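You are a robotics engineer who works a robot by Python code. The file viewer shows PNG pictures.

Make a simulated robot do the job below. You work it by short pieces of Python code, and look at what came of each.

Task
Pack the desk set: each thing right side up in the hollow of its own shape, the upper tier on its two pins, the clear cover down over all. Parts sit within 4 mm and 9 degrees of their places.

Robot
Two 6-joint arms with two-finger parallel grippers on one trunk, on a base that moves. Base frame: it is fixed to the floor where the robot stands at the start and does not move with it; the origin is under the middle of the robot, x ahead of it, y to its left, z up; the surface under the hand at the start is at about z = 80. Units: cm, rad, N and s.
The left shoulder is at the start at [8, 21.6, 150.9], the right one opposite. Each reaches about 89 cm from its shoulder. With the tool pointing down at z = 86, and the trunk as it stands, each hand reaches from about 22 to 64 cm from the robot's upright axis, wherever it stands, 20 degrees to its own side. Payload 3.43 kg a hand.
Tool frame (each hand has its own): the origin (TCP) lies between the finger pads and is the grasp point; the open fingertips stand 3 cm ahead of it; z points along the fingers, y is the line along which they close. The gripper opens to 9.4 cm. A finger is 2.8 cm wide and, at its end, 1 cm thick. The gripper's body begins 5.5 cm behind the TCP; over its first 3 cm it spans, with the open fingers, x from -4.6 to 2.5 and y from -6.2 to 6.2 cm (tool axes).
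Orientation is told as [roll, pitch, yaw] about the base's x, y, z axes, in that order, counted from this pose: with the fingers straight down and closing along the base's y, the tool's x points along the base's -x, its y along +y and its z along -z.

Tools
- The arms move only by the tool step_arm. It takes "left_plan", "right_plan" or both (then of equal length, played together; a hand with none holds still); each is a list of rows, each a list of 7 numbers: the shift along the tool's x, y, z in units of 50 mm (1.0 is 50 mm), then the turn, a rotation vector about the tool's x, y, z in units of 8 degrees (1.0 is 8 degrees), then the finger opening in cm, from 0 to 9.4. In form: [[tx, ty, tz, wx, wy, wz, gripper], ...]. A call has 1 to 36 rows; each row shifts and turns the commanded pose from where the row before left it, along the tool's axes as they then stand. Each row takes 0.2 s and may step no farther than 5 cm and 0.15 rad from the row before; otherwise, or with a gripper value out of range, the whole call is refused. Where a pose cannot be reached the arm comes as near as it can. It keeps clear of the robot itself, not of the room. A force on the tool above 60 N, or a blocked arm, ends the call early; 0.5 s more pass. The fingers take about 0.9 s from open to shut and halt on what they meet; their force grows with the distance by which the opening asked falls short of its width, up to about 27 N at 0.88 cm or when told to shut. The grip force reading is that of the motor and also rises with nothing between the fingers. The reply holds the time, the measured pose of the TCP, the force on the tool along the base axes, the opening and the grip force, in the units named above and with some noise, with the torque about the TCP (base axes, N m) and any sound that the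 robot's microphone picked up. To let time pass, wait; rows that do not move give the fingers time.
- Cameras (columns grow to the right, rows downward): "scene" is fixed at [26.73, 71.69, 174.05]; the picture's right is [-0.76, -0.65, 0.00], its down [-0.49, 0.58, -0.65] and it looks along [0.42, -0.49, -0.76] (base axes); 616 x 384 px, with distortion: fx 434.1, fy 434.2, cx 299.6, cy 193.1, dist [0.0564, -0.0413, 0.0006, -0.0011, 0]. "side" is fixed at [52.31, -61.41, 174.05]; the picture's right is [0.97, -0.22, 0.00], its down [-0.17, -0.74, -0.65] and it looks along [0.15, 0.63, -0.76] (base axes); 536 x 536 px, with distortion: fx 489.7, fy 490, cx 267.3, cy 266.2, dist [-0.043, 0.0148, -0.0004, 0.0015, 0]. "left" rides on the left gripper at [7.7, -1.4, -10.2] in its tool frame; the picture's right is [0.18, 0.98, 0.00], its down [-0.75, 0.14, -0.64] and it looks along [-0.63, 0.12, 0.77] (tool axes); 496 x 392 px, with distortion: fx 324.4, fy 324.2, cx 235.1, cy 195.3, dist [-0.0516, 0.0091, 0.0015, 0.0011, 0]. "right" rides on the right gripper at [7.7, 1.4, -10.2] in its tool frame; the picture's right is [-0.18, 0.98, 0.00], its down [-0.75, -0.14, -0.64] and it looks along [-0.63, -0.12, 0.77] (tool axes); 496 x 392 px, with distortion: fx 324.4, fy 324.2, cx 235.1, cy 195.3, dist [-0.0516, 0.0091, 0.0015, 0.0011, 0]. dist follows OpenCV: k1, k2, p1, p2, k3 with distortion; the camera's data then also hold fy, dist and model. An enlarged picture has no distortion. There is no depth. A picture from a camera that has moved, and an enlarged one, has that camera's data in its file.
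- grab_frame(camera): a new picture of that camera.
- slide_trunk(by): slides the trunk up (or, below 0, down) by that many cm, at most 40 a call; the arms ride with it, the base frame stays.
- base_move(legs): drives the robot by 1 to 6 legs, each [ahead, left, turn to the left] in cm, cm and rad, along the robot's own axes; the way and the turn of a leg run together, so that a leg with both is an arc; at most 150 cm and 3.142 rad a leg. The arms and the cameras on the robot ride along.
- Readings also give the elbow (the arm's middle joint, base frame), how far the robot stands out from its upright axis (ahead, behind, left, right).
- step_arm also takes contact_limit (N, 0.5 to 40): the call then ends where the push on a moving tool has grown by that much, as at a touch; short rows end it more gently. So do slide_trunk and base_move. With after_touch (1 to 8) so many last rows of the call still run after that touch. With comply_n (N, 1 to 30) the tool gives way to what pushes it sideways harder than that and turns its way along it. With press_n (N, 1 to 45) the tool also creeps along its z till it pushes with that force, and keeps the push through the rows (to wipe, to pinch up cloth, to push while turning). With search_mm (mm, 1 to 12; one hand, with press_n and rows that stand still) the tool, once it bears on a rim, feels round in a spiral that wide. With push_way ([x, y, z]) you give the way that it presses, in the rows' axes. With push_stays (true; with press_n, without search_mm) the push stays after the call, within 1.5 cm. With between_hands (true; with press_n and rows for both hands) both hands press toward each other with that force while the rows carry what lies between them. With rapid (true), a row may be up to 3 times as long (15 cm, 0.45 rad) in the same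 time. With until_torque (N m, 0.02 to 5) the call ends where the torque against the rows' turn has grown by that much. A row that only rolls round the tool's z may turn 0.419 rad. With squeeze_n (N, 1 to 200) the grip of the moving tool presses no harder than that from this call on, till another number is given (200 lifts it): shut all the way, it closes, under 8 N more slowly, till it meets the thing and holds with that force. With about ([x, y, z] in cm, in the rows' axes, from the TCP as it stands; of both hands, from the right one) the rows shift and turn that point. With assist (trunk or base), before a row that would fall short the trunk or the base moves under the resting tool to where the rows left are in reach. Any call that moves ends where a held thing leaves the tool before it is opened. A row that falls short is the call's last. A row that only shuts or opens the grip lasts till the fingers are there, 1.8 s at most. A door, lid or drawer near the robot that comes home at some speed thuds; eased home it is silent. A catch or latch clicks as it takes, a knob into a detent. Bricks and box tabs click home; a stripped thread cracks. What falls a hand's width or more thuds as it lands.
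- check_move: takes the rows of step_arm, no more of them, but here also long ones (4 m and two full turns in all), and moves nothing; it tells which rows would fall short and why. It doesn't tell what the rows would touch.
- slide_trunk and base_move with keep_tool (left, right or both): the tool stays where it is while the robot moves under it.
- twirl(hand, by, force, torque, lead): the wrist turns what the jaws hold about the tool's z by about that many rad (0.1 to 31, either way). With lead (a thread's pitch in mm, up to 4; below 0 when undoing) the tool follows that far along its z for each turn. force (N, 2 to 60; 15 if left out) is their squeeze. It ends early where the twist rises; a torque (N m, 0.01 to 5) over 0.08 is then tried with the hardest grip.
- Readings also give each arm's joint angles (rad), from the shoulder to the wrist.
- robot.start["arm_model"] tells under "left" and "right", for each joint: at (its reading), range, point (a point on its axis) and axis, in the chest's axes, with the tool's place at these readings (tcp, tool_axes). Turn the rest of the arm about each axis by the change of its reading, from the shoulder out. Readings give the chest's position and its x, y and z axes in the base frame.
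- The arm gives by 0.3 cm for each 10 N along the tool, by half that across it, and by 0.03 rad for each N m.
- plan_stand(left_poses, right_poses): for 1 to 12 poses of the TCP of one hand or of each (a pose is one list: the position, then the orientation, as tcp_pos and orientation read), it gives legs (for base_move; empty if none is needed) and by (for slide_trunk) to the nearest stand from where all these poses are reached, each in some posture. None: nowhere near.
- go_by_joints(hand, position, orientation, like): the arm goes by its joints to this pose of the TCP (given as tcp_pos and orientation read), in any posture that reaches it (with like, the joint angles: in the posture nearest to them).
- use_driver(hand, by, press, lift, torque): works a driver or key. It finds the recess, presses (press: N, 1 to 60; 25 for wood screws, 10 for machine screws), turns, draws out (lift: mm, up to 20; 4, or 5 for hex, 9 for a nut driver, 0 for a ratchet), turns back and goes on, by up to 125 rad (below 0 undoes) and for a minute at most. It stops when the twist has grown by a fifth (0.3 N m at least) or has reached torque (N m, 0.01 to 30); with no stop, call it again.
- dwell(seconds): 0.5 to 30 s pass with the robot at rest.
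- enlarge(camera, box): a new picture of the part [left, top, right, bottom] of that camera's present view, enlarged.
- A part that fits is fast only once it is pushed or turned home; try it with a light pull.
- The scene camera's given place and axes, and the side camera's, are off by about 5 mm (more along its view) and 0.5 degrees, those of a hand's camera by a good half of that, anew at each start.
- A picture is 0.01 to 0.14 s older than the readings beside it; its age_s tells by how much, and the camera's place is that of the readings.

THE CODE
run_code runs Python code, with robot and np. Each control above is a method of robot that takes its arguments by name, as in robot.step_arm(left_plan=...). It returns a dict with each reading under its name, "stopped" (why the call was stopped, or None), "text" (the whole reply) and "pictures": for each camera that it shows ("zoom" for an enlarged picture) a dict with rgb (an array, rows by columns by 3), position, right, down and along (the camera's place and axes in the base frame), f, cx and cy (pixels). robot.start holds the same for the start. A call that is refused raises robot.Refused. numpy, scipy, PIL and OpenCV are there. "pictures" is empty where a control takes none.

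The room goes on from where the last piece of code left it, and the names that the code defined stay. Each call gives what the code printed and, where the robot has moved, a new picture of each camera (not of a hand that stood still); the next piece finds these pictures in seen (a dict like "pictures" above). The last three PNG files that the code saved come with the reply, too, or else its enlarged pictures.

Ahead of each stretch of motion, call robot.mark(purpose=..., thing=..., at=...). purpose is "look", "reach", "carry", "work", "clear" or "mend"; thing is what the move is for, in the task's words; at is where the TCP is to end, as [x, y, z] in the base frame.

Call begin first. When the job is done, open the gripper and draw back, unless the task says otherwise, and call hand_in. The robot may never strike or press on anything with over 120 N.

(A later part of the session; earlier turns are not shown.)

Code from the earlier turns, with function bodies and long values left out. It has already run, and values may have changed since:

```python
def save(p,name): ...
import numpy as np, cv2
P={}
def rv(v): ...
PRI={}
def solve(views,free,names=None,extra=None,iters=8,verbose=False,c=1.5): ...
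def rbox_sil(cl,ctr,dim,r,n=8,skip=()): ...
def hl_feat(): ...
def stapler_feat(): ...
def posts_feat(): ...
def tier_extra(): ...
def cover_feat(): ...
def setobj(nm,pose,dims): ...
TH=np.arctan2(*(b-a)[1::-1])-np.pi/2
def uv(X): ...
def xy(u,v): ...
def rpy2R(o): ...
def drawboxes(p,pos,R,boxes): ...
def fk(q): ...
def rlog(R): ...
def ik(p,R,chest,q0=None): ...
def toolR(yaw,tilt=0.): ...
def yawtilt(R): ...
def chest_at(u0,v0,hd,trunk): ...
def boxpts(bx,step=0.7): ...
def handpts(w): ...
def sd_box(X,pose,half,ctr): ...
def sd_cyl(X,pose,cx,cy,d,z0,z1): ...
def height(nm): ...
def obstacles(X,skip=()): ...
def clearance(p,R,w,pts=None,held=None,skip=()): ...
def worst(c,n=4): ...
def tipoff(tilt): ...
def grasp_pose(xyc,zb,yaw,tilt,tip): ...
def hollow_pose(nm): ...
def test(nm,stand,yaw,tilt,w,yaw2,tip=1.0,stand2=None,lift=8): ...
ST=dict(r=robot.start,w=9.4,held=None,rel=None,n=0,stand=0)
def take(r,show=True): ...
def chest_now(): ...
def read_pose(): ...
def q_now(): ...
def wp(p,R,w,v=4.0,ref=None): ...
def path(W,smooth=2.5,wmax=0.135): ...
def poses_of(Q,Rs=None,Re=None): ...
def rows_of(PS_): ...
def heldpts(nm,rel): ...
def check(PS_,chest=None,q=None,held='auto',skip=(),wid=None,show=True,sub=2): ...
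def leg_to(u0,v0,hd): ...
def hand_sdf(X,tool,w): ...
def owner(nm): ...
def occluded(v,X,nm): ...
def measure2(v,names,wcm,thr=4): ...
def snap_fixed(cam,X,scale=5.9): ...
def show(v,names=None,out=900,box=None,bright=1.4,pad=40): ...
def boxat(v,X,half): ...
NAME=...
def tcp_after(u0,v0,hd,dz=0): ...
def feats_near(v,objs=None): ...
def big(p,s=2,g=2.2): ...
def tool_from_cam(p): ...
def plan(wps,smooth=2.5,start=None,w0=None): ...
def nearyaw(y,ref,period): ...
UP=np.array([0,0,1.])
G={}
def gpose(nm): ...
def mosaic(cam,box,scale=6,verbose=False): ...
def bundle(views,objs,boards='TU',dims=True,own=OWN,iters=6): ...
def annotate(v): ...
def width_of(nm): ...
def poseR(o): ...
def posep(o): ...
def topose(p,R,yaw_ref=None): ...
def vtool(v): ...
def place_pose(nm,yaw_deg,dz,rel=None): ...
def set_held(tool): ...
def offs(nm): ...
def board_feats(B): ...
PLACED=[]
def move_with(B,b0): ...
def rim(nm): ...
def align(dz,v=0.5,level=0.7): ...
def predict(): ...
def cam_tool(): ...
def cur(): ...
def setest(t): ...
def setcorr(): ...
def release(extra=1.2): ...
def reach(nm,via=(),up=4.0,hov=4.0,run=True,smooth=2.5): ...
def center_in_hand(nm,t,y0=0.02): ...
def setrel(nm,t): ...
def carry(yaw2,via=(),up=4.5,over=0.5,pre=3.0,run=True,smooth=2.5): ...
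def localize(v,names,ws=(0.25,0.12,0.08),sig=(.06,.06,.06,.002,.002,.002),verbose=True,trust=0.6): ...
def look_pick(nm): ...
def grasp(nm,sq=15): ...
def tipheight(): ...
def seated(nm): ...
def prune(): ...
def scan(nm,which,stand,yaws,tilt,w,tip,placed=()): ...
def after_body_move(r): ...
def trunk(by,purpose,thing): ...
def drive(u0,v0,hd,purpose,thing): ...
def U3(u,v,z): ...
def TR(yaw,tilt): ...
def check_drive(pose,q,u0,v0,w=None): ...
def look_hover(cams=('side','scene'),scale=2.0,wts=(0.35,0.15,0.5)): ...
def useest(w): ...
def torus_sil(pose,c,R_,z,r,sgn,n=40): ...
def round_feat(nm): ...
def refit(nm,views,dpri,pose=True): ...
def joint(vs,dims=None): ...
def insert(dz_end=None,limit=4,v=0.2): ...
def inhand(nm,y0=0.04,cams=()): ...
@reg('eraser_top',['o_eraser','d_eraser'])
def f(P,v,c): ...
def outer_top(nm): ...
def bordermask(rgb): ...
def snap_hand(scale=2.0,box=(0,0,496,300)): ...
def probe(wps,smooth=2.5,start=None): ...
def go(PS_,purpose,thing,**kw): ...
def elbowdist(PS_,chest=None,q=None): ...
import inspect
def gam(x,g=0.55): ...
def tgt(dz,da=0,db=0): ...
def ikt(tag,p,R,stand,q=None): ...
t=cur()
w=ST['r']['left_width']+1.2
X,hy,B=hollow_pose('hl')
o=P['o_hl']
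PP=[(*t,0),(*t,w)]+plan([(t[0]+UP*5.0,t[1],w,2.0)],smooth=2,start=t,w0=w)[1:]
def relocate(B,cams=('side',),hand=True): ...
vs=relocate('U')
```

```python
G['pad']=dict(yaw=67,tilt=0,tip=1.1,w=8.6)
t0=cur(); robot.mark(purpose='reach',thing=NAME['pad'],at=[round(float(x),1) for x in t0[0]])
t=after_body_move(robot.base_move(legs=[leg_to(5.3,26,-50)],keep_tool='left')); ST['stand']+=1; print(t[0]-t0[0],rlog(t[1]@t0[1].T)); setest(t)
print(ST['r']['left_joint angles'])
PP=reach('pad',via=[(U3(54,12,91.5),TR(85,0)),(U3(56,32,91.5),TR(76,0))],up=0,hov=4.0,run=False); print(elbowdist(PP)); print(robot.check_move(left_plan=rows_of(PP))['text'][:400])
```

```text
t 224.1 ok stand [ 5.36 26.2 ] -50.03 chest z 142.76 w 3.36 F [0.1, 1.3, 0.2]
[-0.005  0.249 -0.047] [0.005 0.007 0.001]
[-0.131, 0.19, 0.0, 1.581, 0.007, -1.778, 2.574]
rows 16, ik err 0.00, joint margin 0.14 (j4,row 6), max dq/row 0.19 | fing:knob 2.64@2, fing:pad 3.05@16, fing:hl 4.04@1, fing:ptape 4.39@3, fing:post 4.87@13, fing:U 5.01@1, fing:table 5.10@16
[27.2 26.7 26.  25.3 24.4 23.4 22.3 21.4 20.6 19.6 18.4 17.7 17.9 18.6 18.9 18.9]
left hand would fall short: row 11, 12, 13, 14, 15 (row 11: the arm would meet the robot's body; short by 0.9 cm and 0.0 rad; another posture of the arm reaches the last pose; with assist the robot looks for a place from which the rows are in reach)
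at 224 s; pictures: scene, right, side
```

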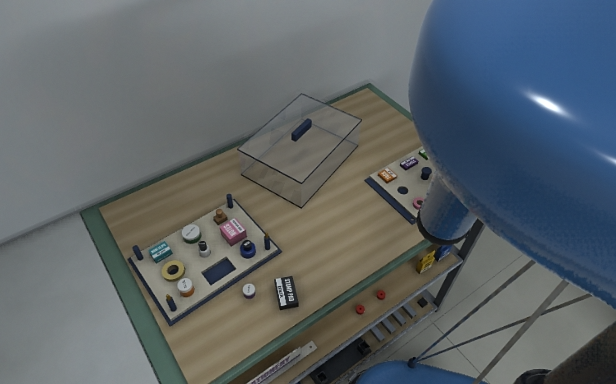

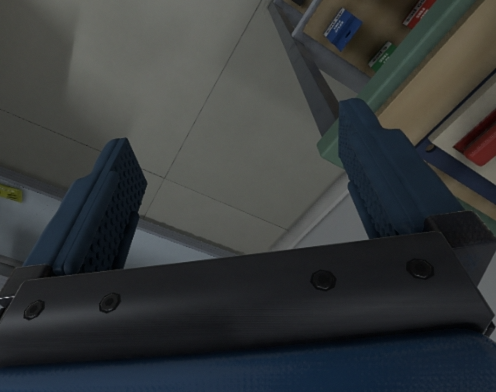

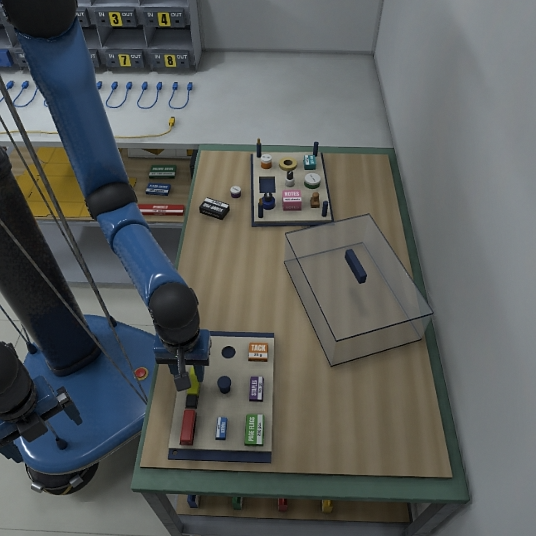

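```python
for via in ([(U3(54,12,91.5),TR(85,0)),(U3(56,32,92),TR(76,0)),(U3(53.5,44,92),TR(70,0))],
            [(U3(54,12,91.5),TR(85,0)),(U3(56,32,92),TR(76,0)),(U3(54.5,45,92),TR(70,0))]):
    PP=reach('pad',via=via,up=0,hov=4.0,run=False); print(elbowdist(PP)); print(robot.check_move(left_plan=rows_of(PP))['text'][:400])
    p,R=gpose('pad'); P2=PP+plan([(p,R,8.6,1.6)],smooth=2,start=PP[-1][:2],w0=8.6)[1:]; print(elbowdist(P2)[-5:]); print(robot.check_move(left_plan=rows_of(P2))['text'][:400])
```

```text
rows 16, ik err 0.00, joint margin 0.13 (j4,row 9), max dq/row 0.19 | fing:knob 2.63@2, fing:pad 3.05@16, fing:post 3.89@13, fing:hl 4.04@1, fing:ptape 4.39@3, fing:U 5.01@1, fing:table 5.10@16
[27.2 26.7 26.  25.3 24.4 23.3 22.3 21.4 20.7 20.1 19.6 19.5 19.1 19.  19.  18.9]
every row is in reach
[18.9 18.8 18.8 18.8 18.8]
every row is in reach
rows 16, ik err 0.00, joint margin 0.13 (j4,row 11), max dq/row 0.19 | fing:knob 2.63@2, fing:pad 3.05@16, fing:post 3.15@13, fing:hl 4.04@1, fing:ptape 4.39@3, fing:U 5.01@1, fing:table 5.10@16
[27.2 26.7 25.9 25.2 24.4 23.3 22.2 21.3 20.7 20.3 20.3 20.5 19.9 19.2 19.  18.9]
every row is in reach
[18.9 18.8 18.8 18.8 18.8]
every row is in reach
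at 224 s; pictures: scene, side
```

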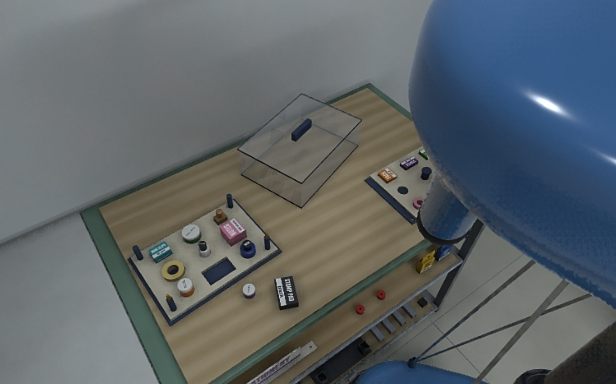

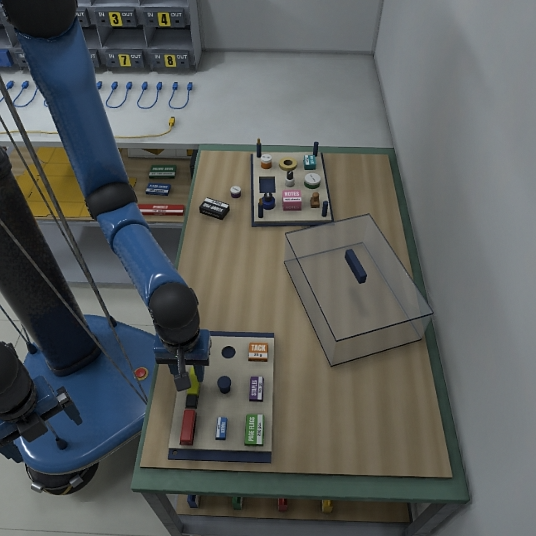

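```python
PP=reach('pad',via=[(U3(54,12,91.5),TR(85,0)),(U3(56,32,92),TR(76,0)),(U3(54,44.5,92),TR(70,0))],up=0,hov=4.0)
v=look_pick('pad')
```

```text
rows 16, ik err 0.00, joint margin 0.13 (j4,row 9), max dq/row 0.19 | fing:knob 2.63@2, fing:pad 3.05@16, fing:post 3.52@13, fing:hl 4.04@1, fing:ptape 4.39@3, fing:U 5.01@1, fing:table 5.10@16
t 227.5 ok F [0.3, 0.2, -0.1] M [0.02, -0.02, -0.02] w 8.59 grip 0.0 chest z 142.77 q [ 1.538 -0.222  2.     0.    -1.778  0.511]
   cam-est [-0.04 -0.19 -0.09] [-0.001 -0.003  0.004]  read-est [-0.12  0.11 -0.  ]
n 143 median |r| 0.37 frac>3 0.042 it 2
vis-est [-0.08  -0.174 -0.007] [-0.002 -0.002  0.004] own [ 0.034  0.066 -0.063 -0.001 -0.001 -0.001]
thing vs map [ 0.003 -0.     0.001] pts 50
at 228 s; pictures: scene, left, side, b.png
```

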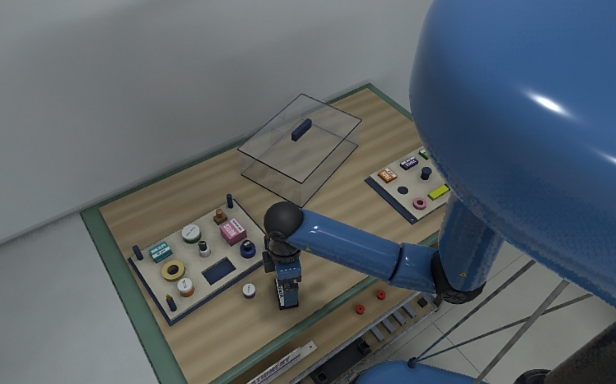

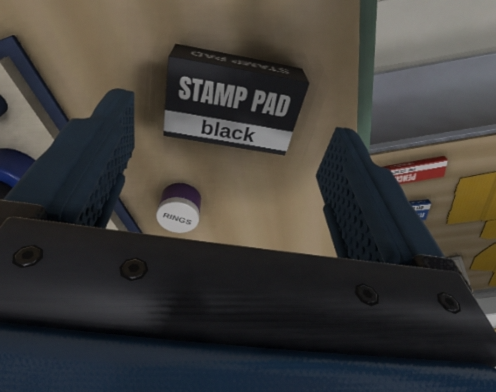

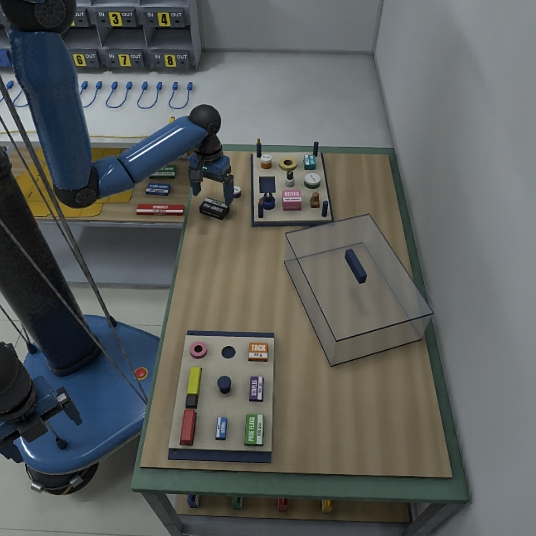

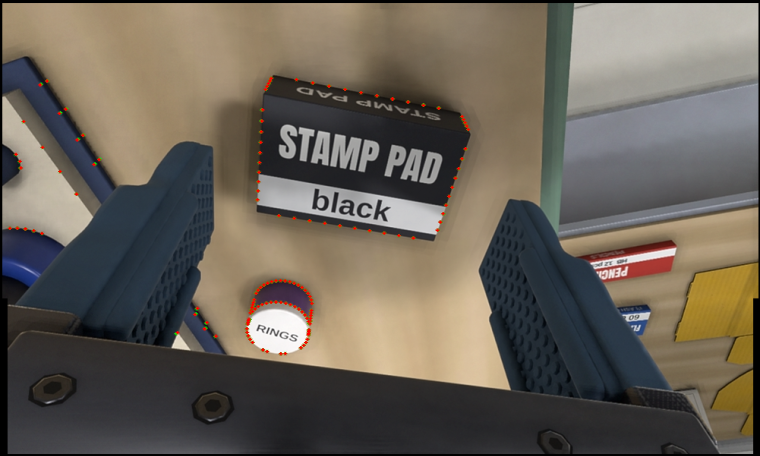

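```python
grasp('pad'); vg=inhand('pad',cams=('side','scene'))
for up,via in ((5.5,[]),(6.0,[(U3(55,56,92.5),TR(38,0))])):
    PP=carry(3.6,via=via,up=up,over=0.55,pre=4.5,run=False); print(elbowdist(PP)); print(robot.check_move(left_plan=rows_of(PP))['text'][:300])
```

```text
rows 5, ik err 0.00, joint margin 0.24 (j4,row 1), max dq/row 0.05 | fing:pad 0.81@4, fing:table 1.10@5, fing:T 4.65@5, fing:rings 5.83@5, fing:post 6.45@1, fing:ink 7.19@5, body:post 7.32@5
t 230.0 ok F [0.2, 0.2, 0.4] M [-0.01, -0.02, -0.01] w 6.94 grip 9.9 chest z 142.77 q [ 1.543 -0.218  1.873 -0.003 -1.656  0.497]
   cam-est [0.12 0.18 0.07] [ 0.002 -0.    -0.006]  read-est [0.03 0.18 0.01]
   expected width 6.97
n 103 median |r| 0.3 frac>3 0.0 it 4
vis-est [0.023 0.039 0.036] [-0.001 -0.    -0.005]
moved [-0.027  0.057 -0.   ] dims [6.966 4.372 2.162] was [6.966 4.374 2.157] sd [0.007 0.008 0.002]
rel [0.014 0.054 4.136] yaw rel 0.0048
rows 17, ik err 0.00, joint margin 0.16 (j4,row 7), max dq/row 0.13 | held:table 0.18@1, held:T 0.55@17, fing:table 1.31@1, fing:T 1.68@17, fing:ink 1.74@17, fing:glue 1.97@17, held:ink 2.51@10
[18.9 18.9 19.1 20.1 21.9 23.8 25.8 27.7 29.7 31.6 33.5 35.  35.5 35.5 35.5 35.5 35.5]
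every row is in reach
rows 17, ik err 0.00, joint margin 0.12 (j4,row 7), max dq/row 0.13 | held:table 0.18@1, held:T 0.55@17, fing:table 1.31@1, fing:T 1.68@17, fing:ink 1.74@17, fing:glue 1.97@17, fing:notes 2.78@17
[18.9 18.9 19.1 20.  21.8 23.9 25.9 27.9 29.8 31.6 33.5 35.  35.5 35.5 35.5 35.5 35.5]
every row is in reach
at 230 s; pictures: scene, left, side, a.png
```

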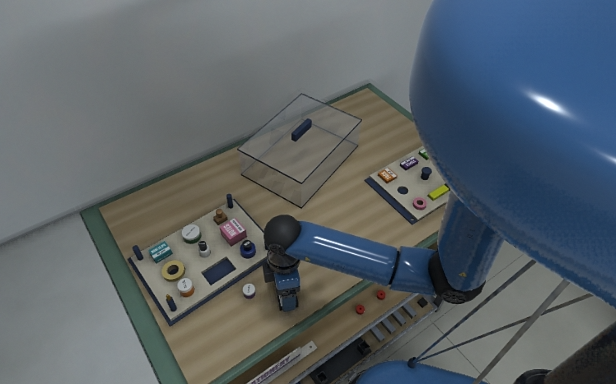

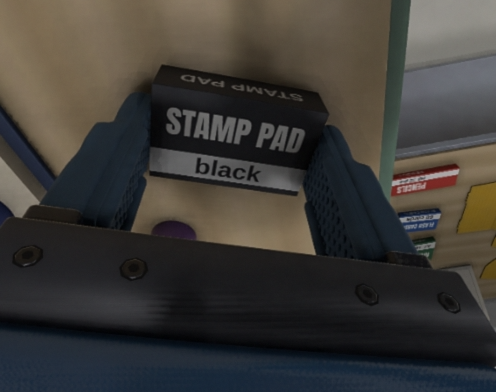

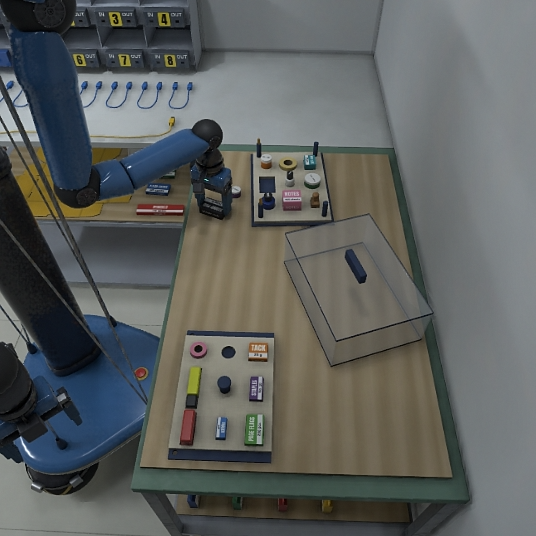

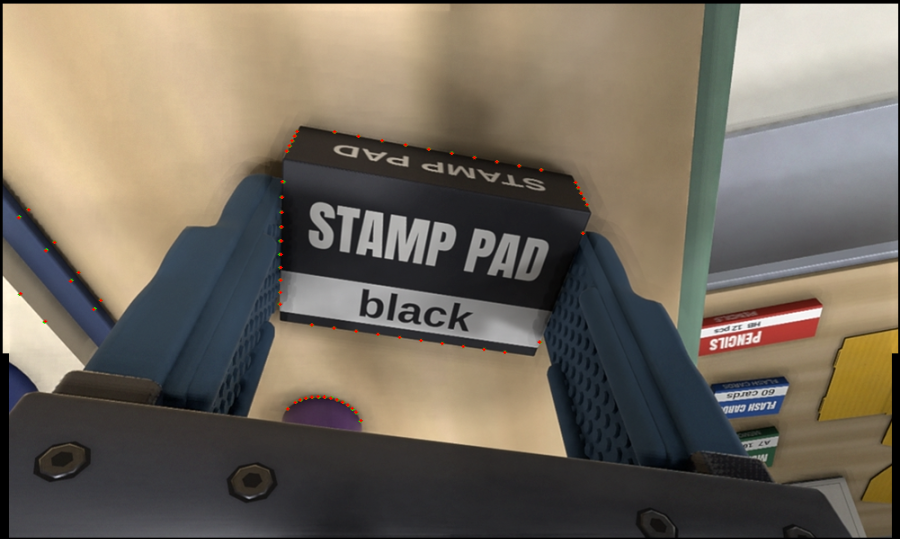

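```python
PP=carry(3.6,via=[],up=5.5,over=0.55,pre=4.5)
vs=look_hover(cams=('side','scene')); joint(vs)
```

```text
rows 17, ik err 0.00, joint margin 0.16 (j4,row 7), max dq/row 0.13 | held:table 0.18@1, held:T 0.55@17, fing:table 1.31@1, fing:T 1.68@17, fing:ink 1.74@17, fing:glue 1.97@17, held:ink 2.51@10
t 233.9 ok F [0.2, -0.3, -0.4] M [-0.04, 0.0, 0.03] w 6.9 grip 13.5 chest z 142.77 q [ 1.524  0.264  1.382 -0.003 -1.648 -0.588]
   cam-est [-0.08  0.17 -0.07] [0.002 0.004 0.005]  read-est [-0.06  0.22 -0.01]
board moved [ 0.001 -0.014  0.   ] vis-est [-0.107  0.09  -0.034] [0.001 0.001 0.004] own [-0.07  -0.033 -0.048  0.003  0.001 -0.   ] pts [128, 290, 119]
by grasp   [-0.13   0.087  1.404] 0.003851955848231281 [ 0.001 -0.001]
hand cam   [-0.144  0.082  1.416] 0.0018440582706973352 [0.007 0.004]
all cams   [-0.142  0.088  1.404] 0.004812510262763858 [ 0.01  -0.001] [50, 30, 14]
rel [0.022 0.054 4.134] yaw rel 0.005
agree True used [-0.138  0.087  1.406] 0.004031048418867478 [ 0.006 -0.   ]
n 627 median |r| 0.3 frac>3 0.005 it 2
tool shift [ 0.002 -0.002  0.   ] own [-0.075 -0.024 -0.046  0.002  0.001 -0.   ] dims [6.969 4.374 2.175] sd [0.007 0.007 0.002 0.01  0.003 0.004]
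rel [0.022 0.054 4.146] yaw rel 0.0054
joint [-0.139  0.086  1.394] 0.004540976558385701 [0.009 0.001]
at 234 s; pictures: scene, left, side, b.png, c.png, a.png
```

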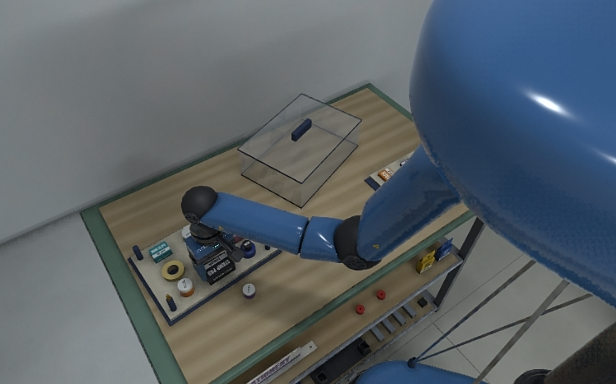

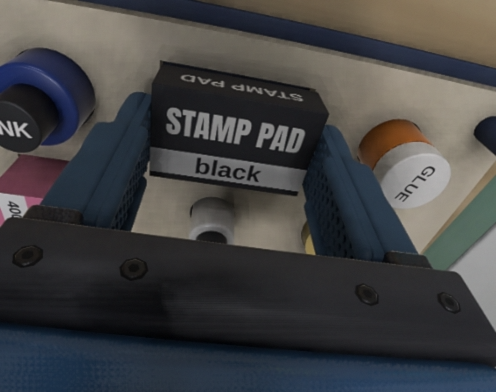

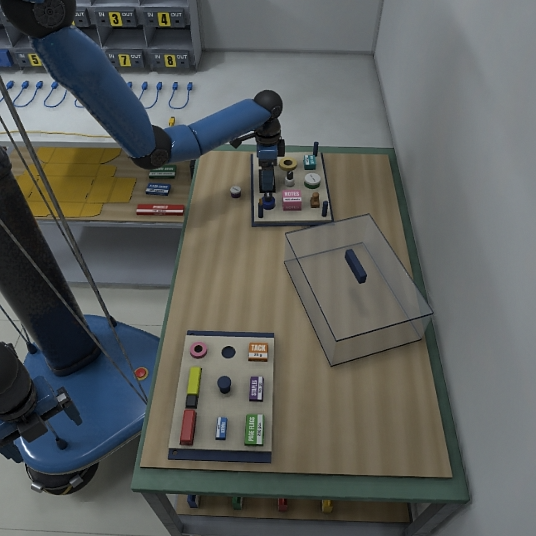

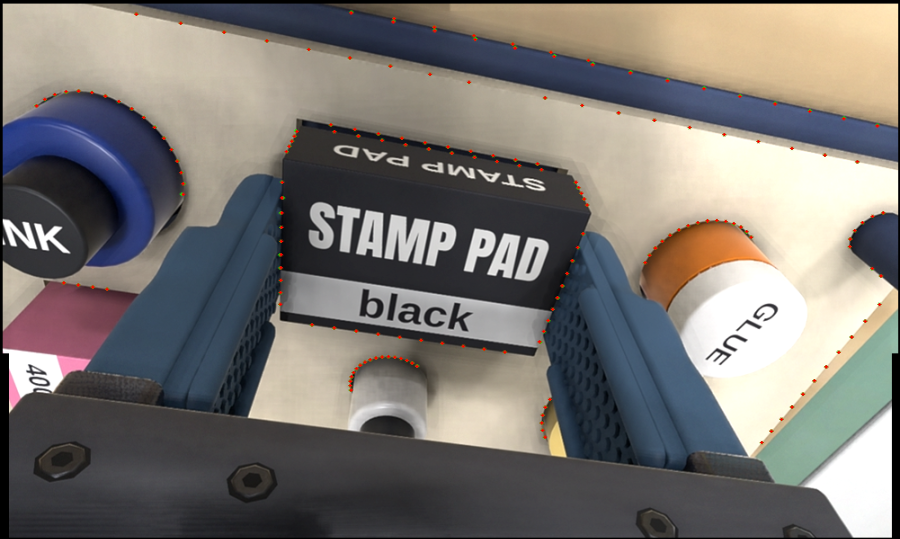

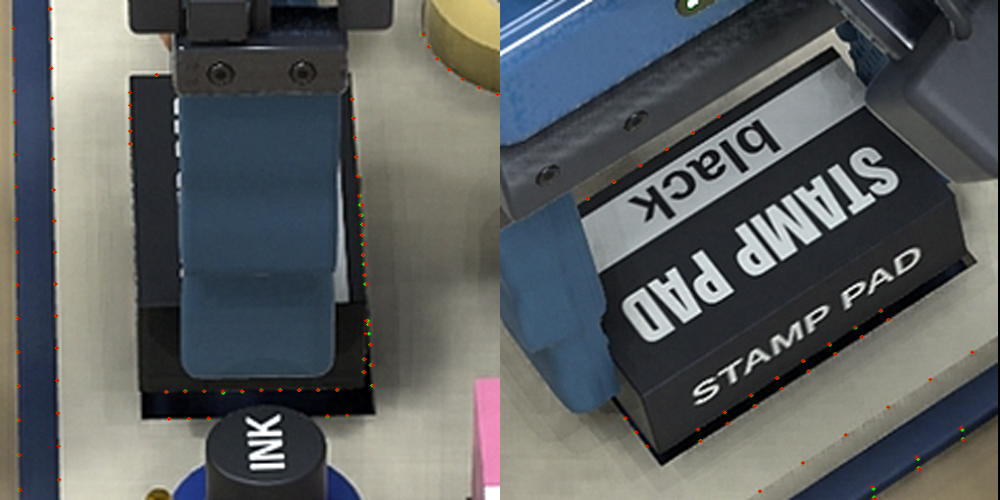

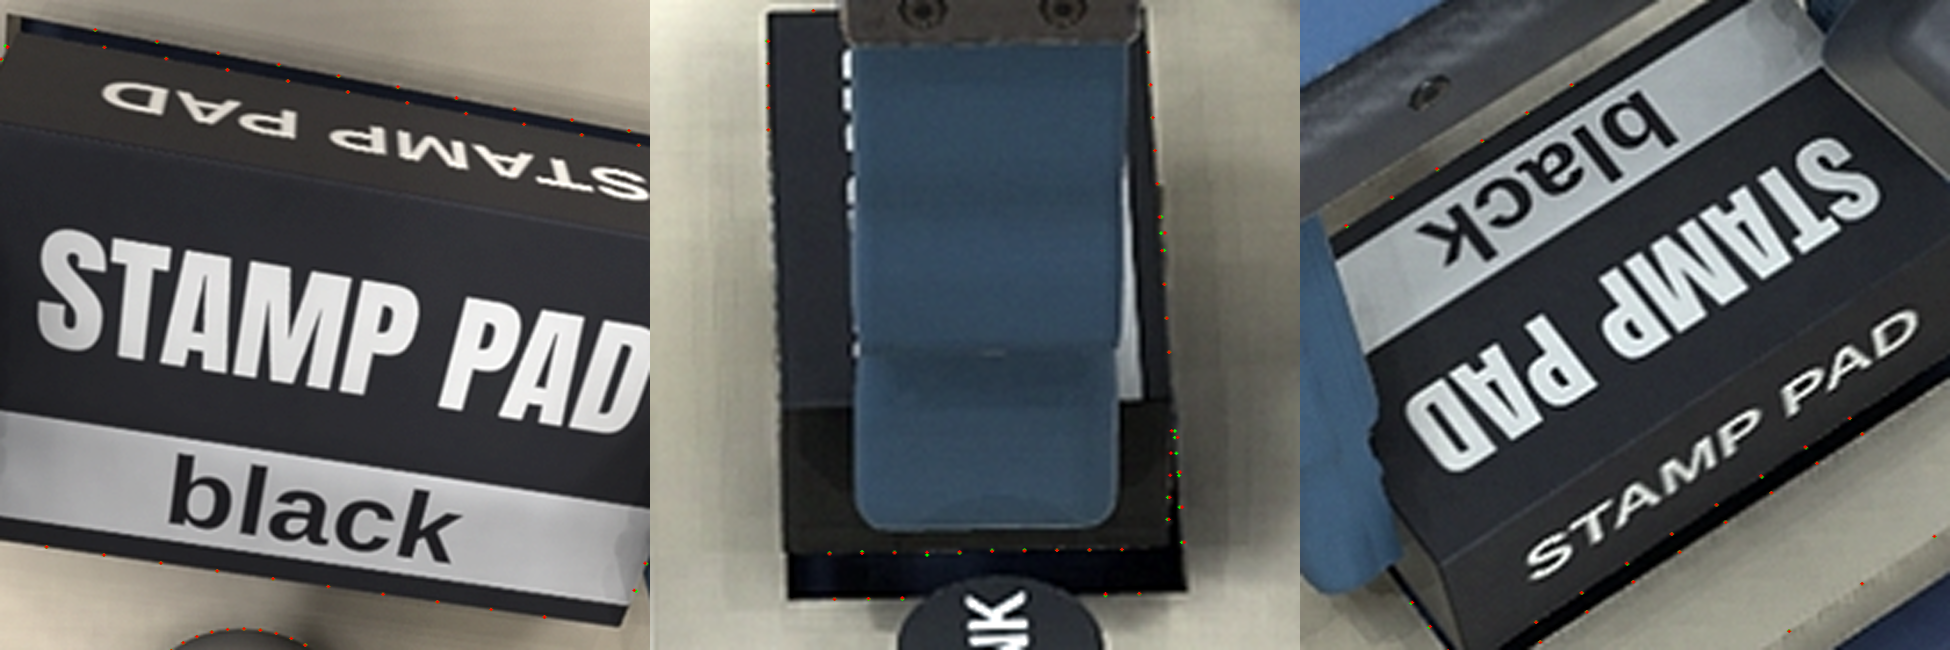

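```python
def lower_to(dz,da=0,db=0,v=0.2,limit=4,purpose='carry'):
    nm=ST['held']; t=cur(); set_held(t); y=np.degrees(yawtilt(t[1])[0]-TH); B=hollow_pose(nm)[2]
    p,R=place_pose(nm,y,dz); e=rlog(R@t[1].T); e[:2]*=0.5; R2=rv(e)@t[1]; p=p+(R-R2)@ST['rel'][0]+poseR(P[B])@np.array([da,db,0])
    r=go(plan([(p,R2,0,v)],smooth=0.5,start=t),purpose,NAME[nm],contact_limit=limit); predict(); return r
lower_to(rim('pad')+0.22)
vs=look_hover(cams=('side','scene')); joint(vs); d,dy,z=offs('pad')
```

```text
t 234.8 ok F [0.2, 0.4, -0.3] M [-0.01, 0.06, 0.01] w 6.9 grip 13.3 chest z 142.77 q [ 1.522  0.265  1.372 -0.003 -1.642 -0.595]
   cam-est [ 0.08 -0.02 -0.  ] [-0.     0.007 -0.004]  read-est [ 0.19  0.16 -0.02]
   now off [-0.    -0.     1.108] yaw 0.0000 tilt [0.005 0.   ] over rim 0.22
board moved [ 0.001 -0.    -0.   ] vis-est [-0.066  0.061  0.034] [-0.     0.005 -0.004] own [ 0.08  -0.118 -0.125  0.003 -0.     0.   ] pts [124, 283, 119]
by grasp   [-0.097  0.042  1.142] -0.004118923239180505 [0.009 0.001]
hand cam   [-0.098  0.039  1.148] -0.006018412567128983 [0.011 0.004]
all cams   [-0.106  0.035  1.16 ] -0.006083249670868263 [0.015 0.006] [50, 29, 14]
rel [0.027 0.05  4.137] yaw rel 0.0041
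agree True used [-0.102  0.038  1.152] -0.005386009854216445 [0.013 0.004]
n 617 median |r| 0.3 frac>3 0.008 it 2
tool shift [0.003 0.001 0.002] own [ 0.082 -0.104 -0.124  0.002 -0.     0.   ] dims [6.965 4.37  2.176] sd [0.007 0.007 0.002 0.011 0.003 0.004]
rel [0.032 0.049 4.128] yaw rel 0.0041
joint [-0.107  0.038  1.163] -0.005458330221242758 [0.015 0.005]
at 235 s; pictures: scene, side, b.png, c.png, a.png
```

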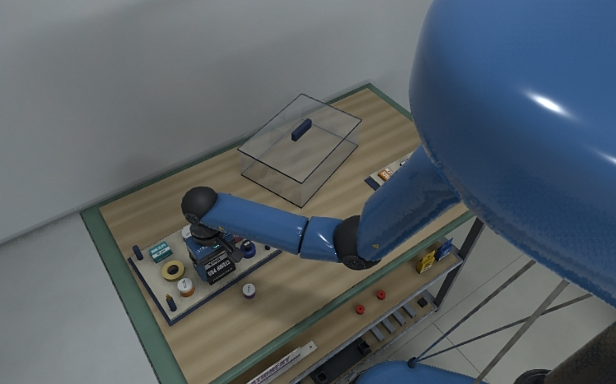

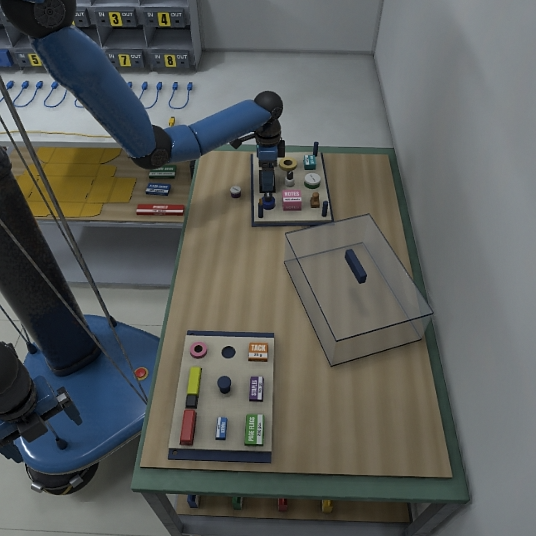

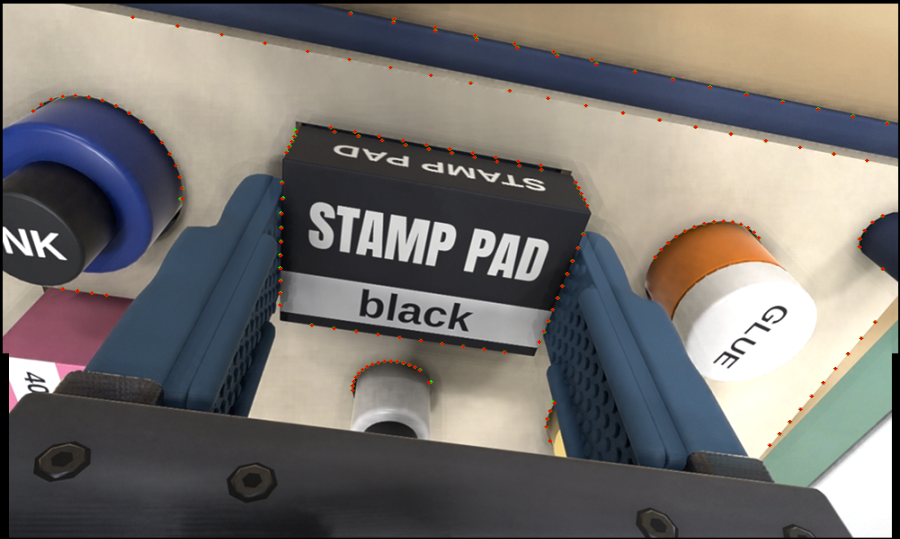

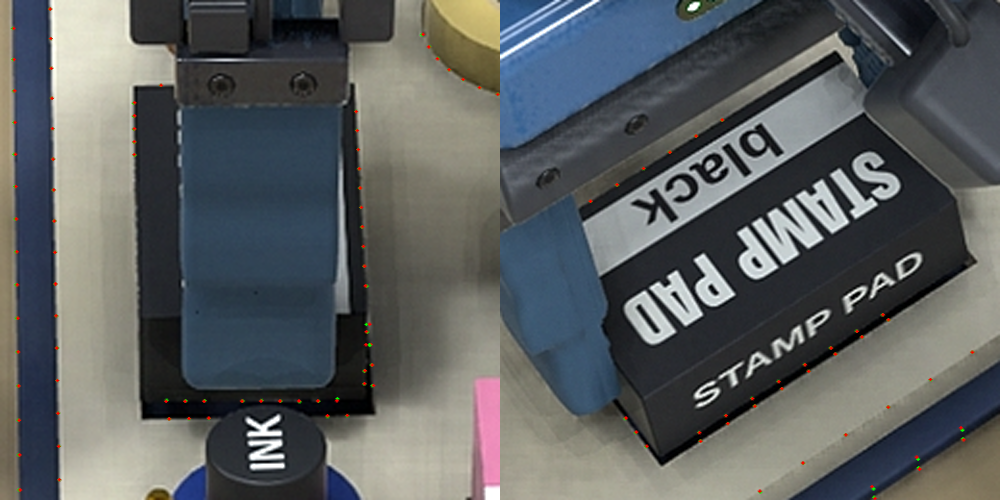

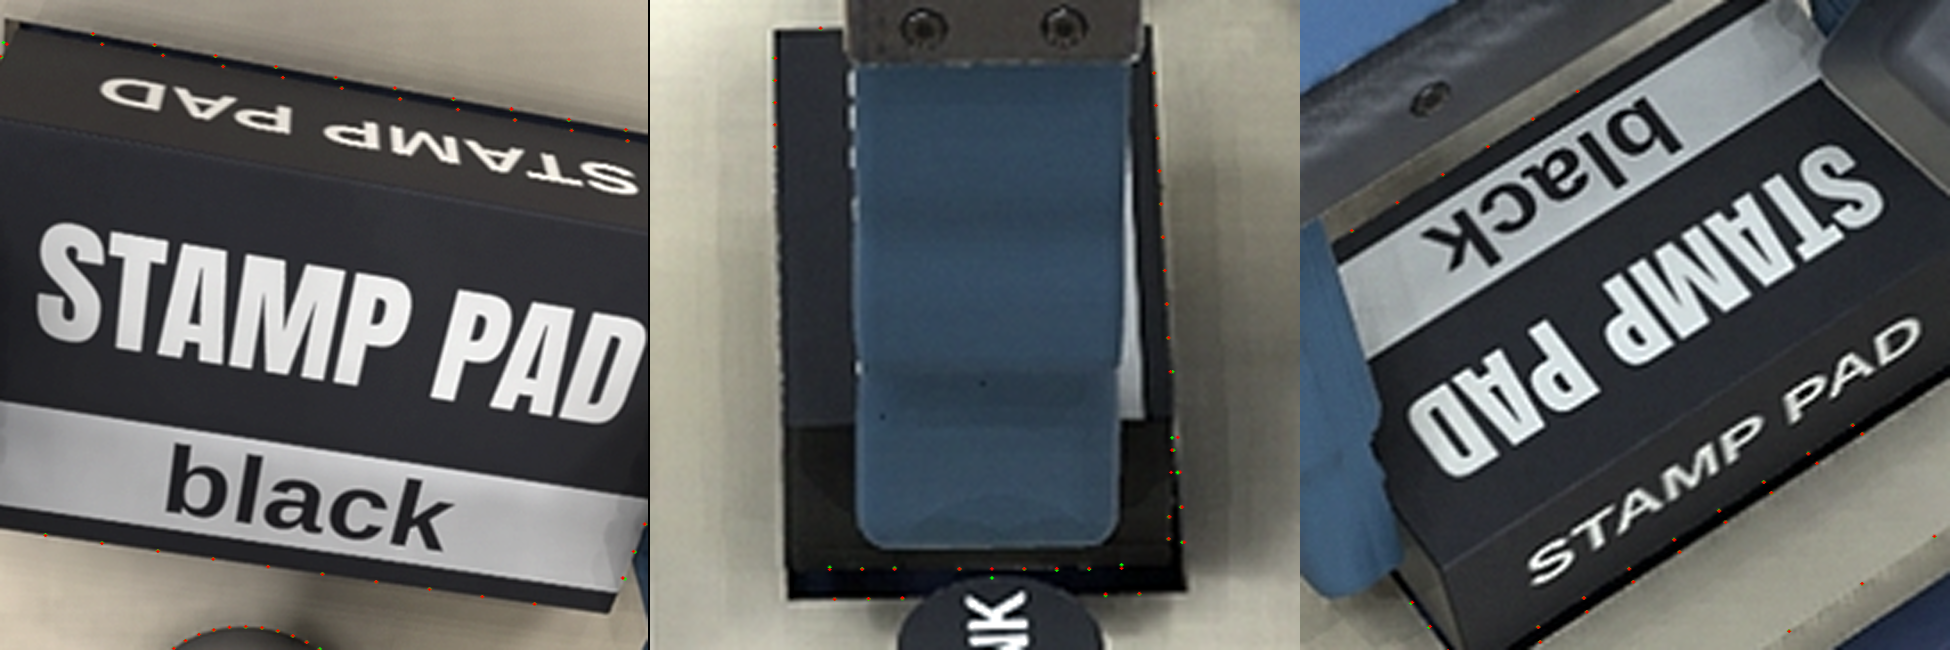

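```python
lower_to(rim('pad')+0.13,da=0.01)
vs=look_hover(cams=('side','scene')); joint(vs); d,dy,z=offs('pad')
if max(abs(d[0]),abs(d[1]))<0.06 and abs(dy)<0.009:
    t=cur(); r=go(plan([(t[0]-UP*(d[2]-0.03)-0.5*poseR(P['T'])@np.r_[d[:2],0],t[1],0,0.22)],smooth=0.5,start=t),'carry',NAME['pad'],contact_limit=4); predict(); print(seated('pad'))
```

```text
t 235.6 ok F [-0.6, 0.6, 0.1] M [0.02, -0.01, 0.03] w 6.9 grip 12.6 chest z 142.77 q [ 1.522  0.26   1.374  0.002 -1.627 -0.585]
   cam-est [ 0.09  0.01 -0.04] [-0.001 -0.002  0.004]  read-est [ 0.25  0.13 -0.08]
   now off [ 0.01  -0.     1.018] yaw -0.0000 tilt [0.007 0.002] over rim 0.13
board moved [ 0.001 -0.001  0.   ] vis-est [ 0.007 -0.027 -0.025] [-0.001 -0.005  0.002] own [-0.021 -0.092 -0.067  0.003  0.001 -0.001] pts [119, 288, 118]
by grasp   [ 0.042 -0.025  0.993] 0.002033909271535572 [0.002 0.003]
hand cam   [ 0.048 -0.021  0.987] 0.002298732169367268 [0.    0.001]
all cams   [ 0.046 -0.024  0.994] 0.001565631417759672 [-0.001  0.004] [50, 27, 9]
rel [0.029 0.049 4.129] yaw rel 0.0039
agree True used [ 0.045 -0.024  0.992] 0.0018394937793224653 [0.    0.003]
n 611 median |r| 0.31 frac>3 0.005 it 2
tool shift [0.003 0.001 0.002] own [-0.02  -0.077 -0.065  0.002  0.001 -0.001] dims [6.961 4.367 2.174] sd [0.007 0.007 0.002 0.012 0.003 0.004]
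rel [0.029 0.05  4.125] yaw rel 0.0042
joint [ 0.044 -0.022  0.998] 0.0021573716343936677 [-0.001  0.003]
t 236.7 STOPPED stopped in row 3 (left hand): the force on the tool changed by as much as was asked; the commanded pose now lies on the row's line, as far along as the tool got F [-0.1, -0.9, 0.2] M [0.0, 0.02, -0.01] w 6.9 grip 12.8 chest z 142.77 q [ 1.522  0.262  1.367  0.002 -1.621 -0.586]
  > stopped in row 3 (left hand): the force on the tool changed by as much as was asked; the commanded pose now lies on the row's line, as far along as the tool got
   cam-est [ 0.03 -0.05  0.77] [0.001 0.003 0.001]  read-est [0.13 0.14 0.79]
   (estimate reset to the readings)
   now off [0.077 0.052 0.812] yaw 0.0036 tilt [0.003 0.003] over rim -0.08
by grasp [ 0.078 -0.028  0.8  ] 0.0023 [0.001 0.003]
hand cam [ 0.071 -0.029  0.802] 0.002 [0.005 0.002]
False
at 237 s; pictures: scene, left, side, b.png, c.png, a.png
```

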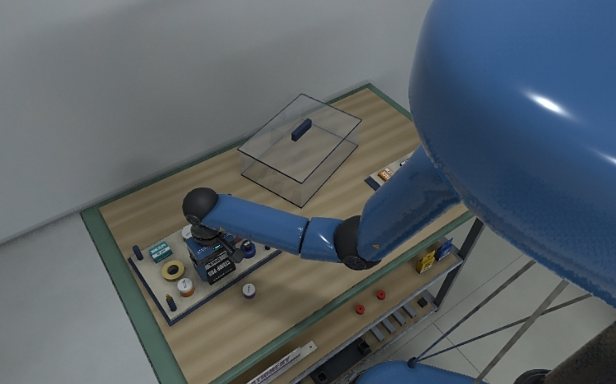

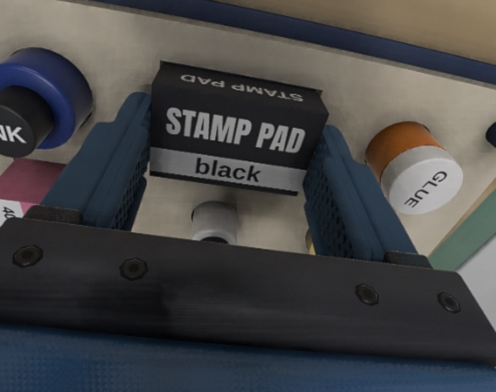

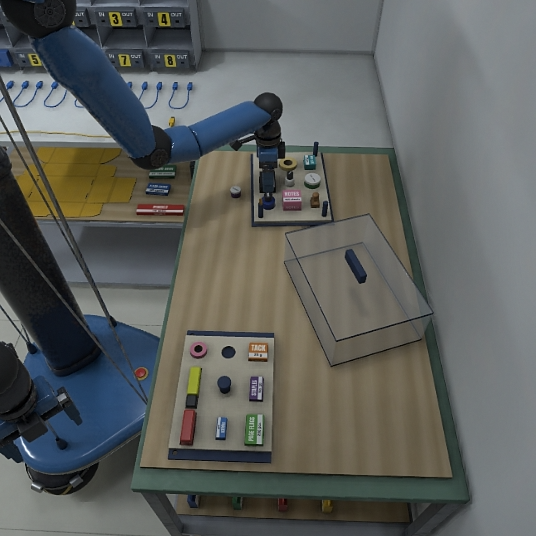

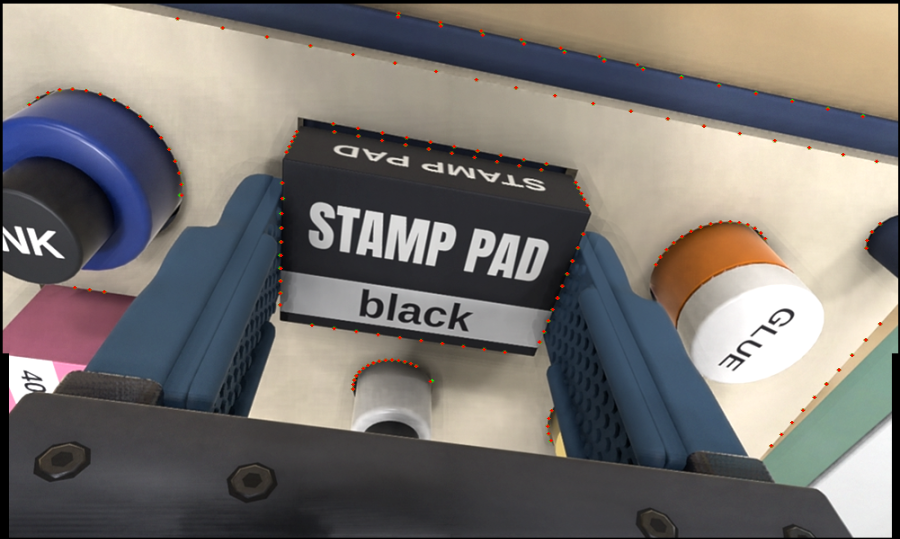

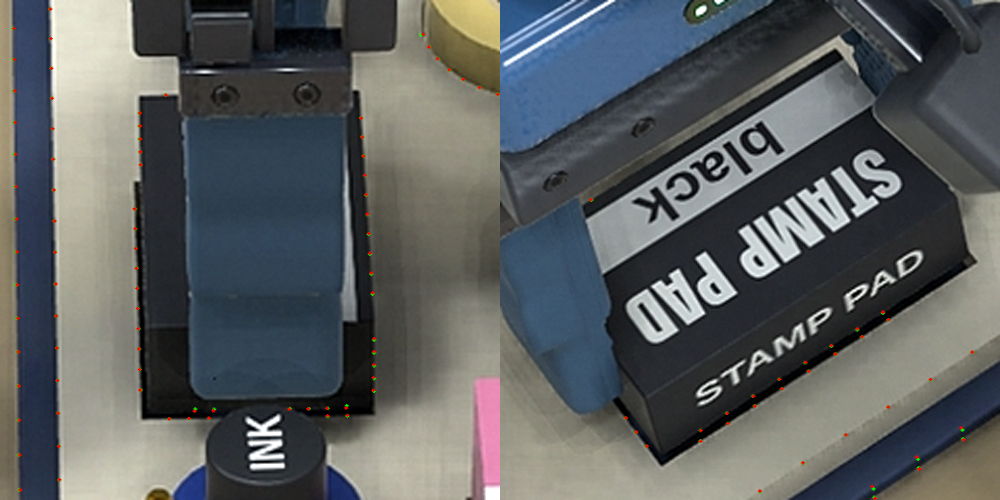

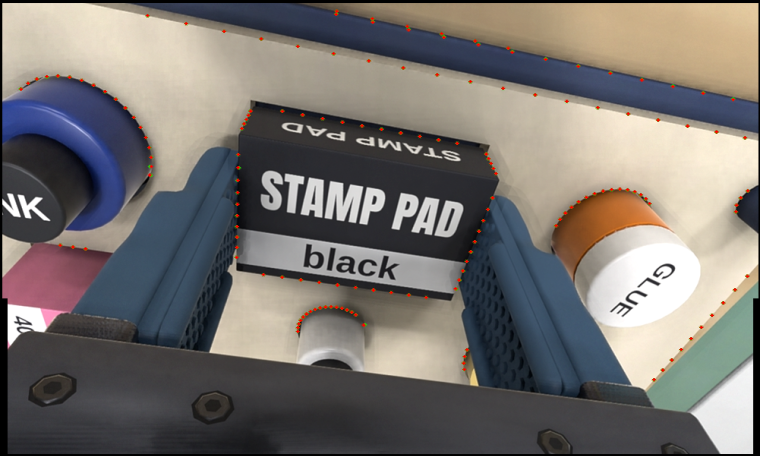

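```python
t=cur(); set_held(t); d,dy,z=offs('pad'); Rb=poseR(P['T'])
r=go(plan([(t[0]+Rb@np.array([-0.09,0.02,0.06]),t[1],0,0.15)],smooth=0.5,start=t),'mend',NAME['pad']); predict()
vs=look_hover(cams=('side','scene')); joint(vs); d,dy,z=offs('pad')
```

```text
t 237.2 ok F [0.2, 0.1, -0.4] M [0.03, -0.02, -0.02] w 6.9 grip 13.4 chest z 142.77 q [ 1.522  0.258  1.375  0.002 -1.627 -0.586]
   cam-est [ 0.05 -0.18 -0.01] [-0.     0.     0.001]  read-est [0.19 0.03 0.08]
   now off [-0.012 -0.008  0.86 ] yaw 0.0023 tilt [0.001 0.003] over rim -0.03
board moved [-0.  0. -0.] vis-est [ 0.028 -0.045  0.089] [ 0.    -0.003  0.001] own [ 0.128  0.009 -0.096  0.003 -0.    -0.   ] pts [119, 288, 117]
by grasp   [ 0.034 -0.044  0.949] 0.0033869756761606418 [-0.002  0.002]
hand cam   [ 0.035 -0.041  0.947] 0.003597427473842618 [-0.002 -0.   ]
all cams   [ 0.043 -0.031  0.929] 0.0069124216369815805 [-0.002 -0.009] [50, 27, 8]
rel [0.025 0.057 4.135] yaw rel 0.006
agree True used [ 0.039 -0.037  0.939] 0.005181266426223408 [-0.002 -0.004]
n 609 median |r| 0.31 frac>3 0.007 it 1
tool shift [ 0.002 -0.003 -0.001] own [ 0.121  0.018 -0.094  0.002 -0.001 -0.   ] dims [6.978 4.363 2.193] sd [0.007 0.007 0.002 0.012 0.003 0.004]
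rel [0.012 0.063 4.173] yaw rel 0.0073
joint [ 0.052 -0.033  0.901] 0.006642689148897096 [-0.003 -0.008]
at 237 s; pictures: scene, side, b.png, c.png, a.png
```

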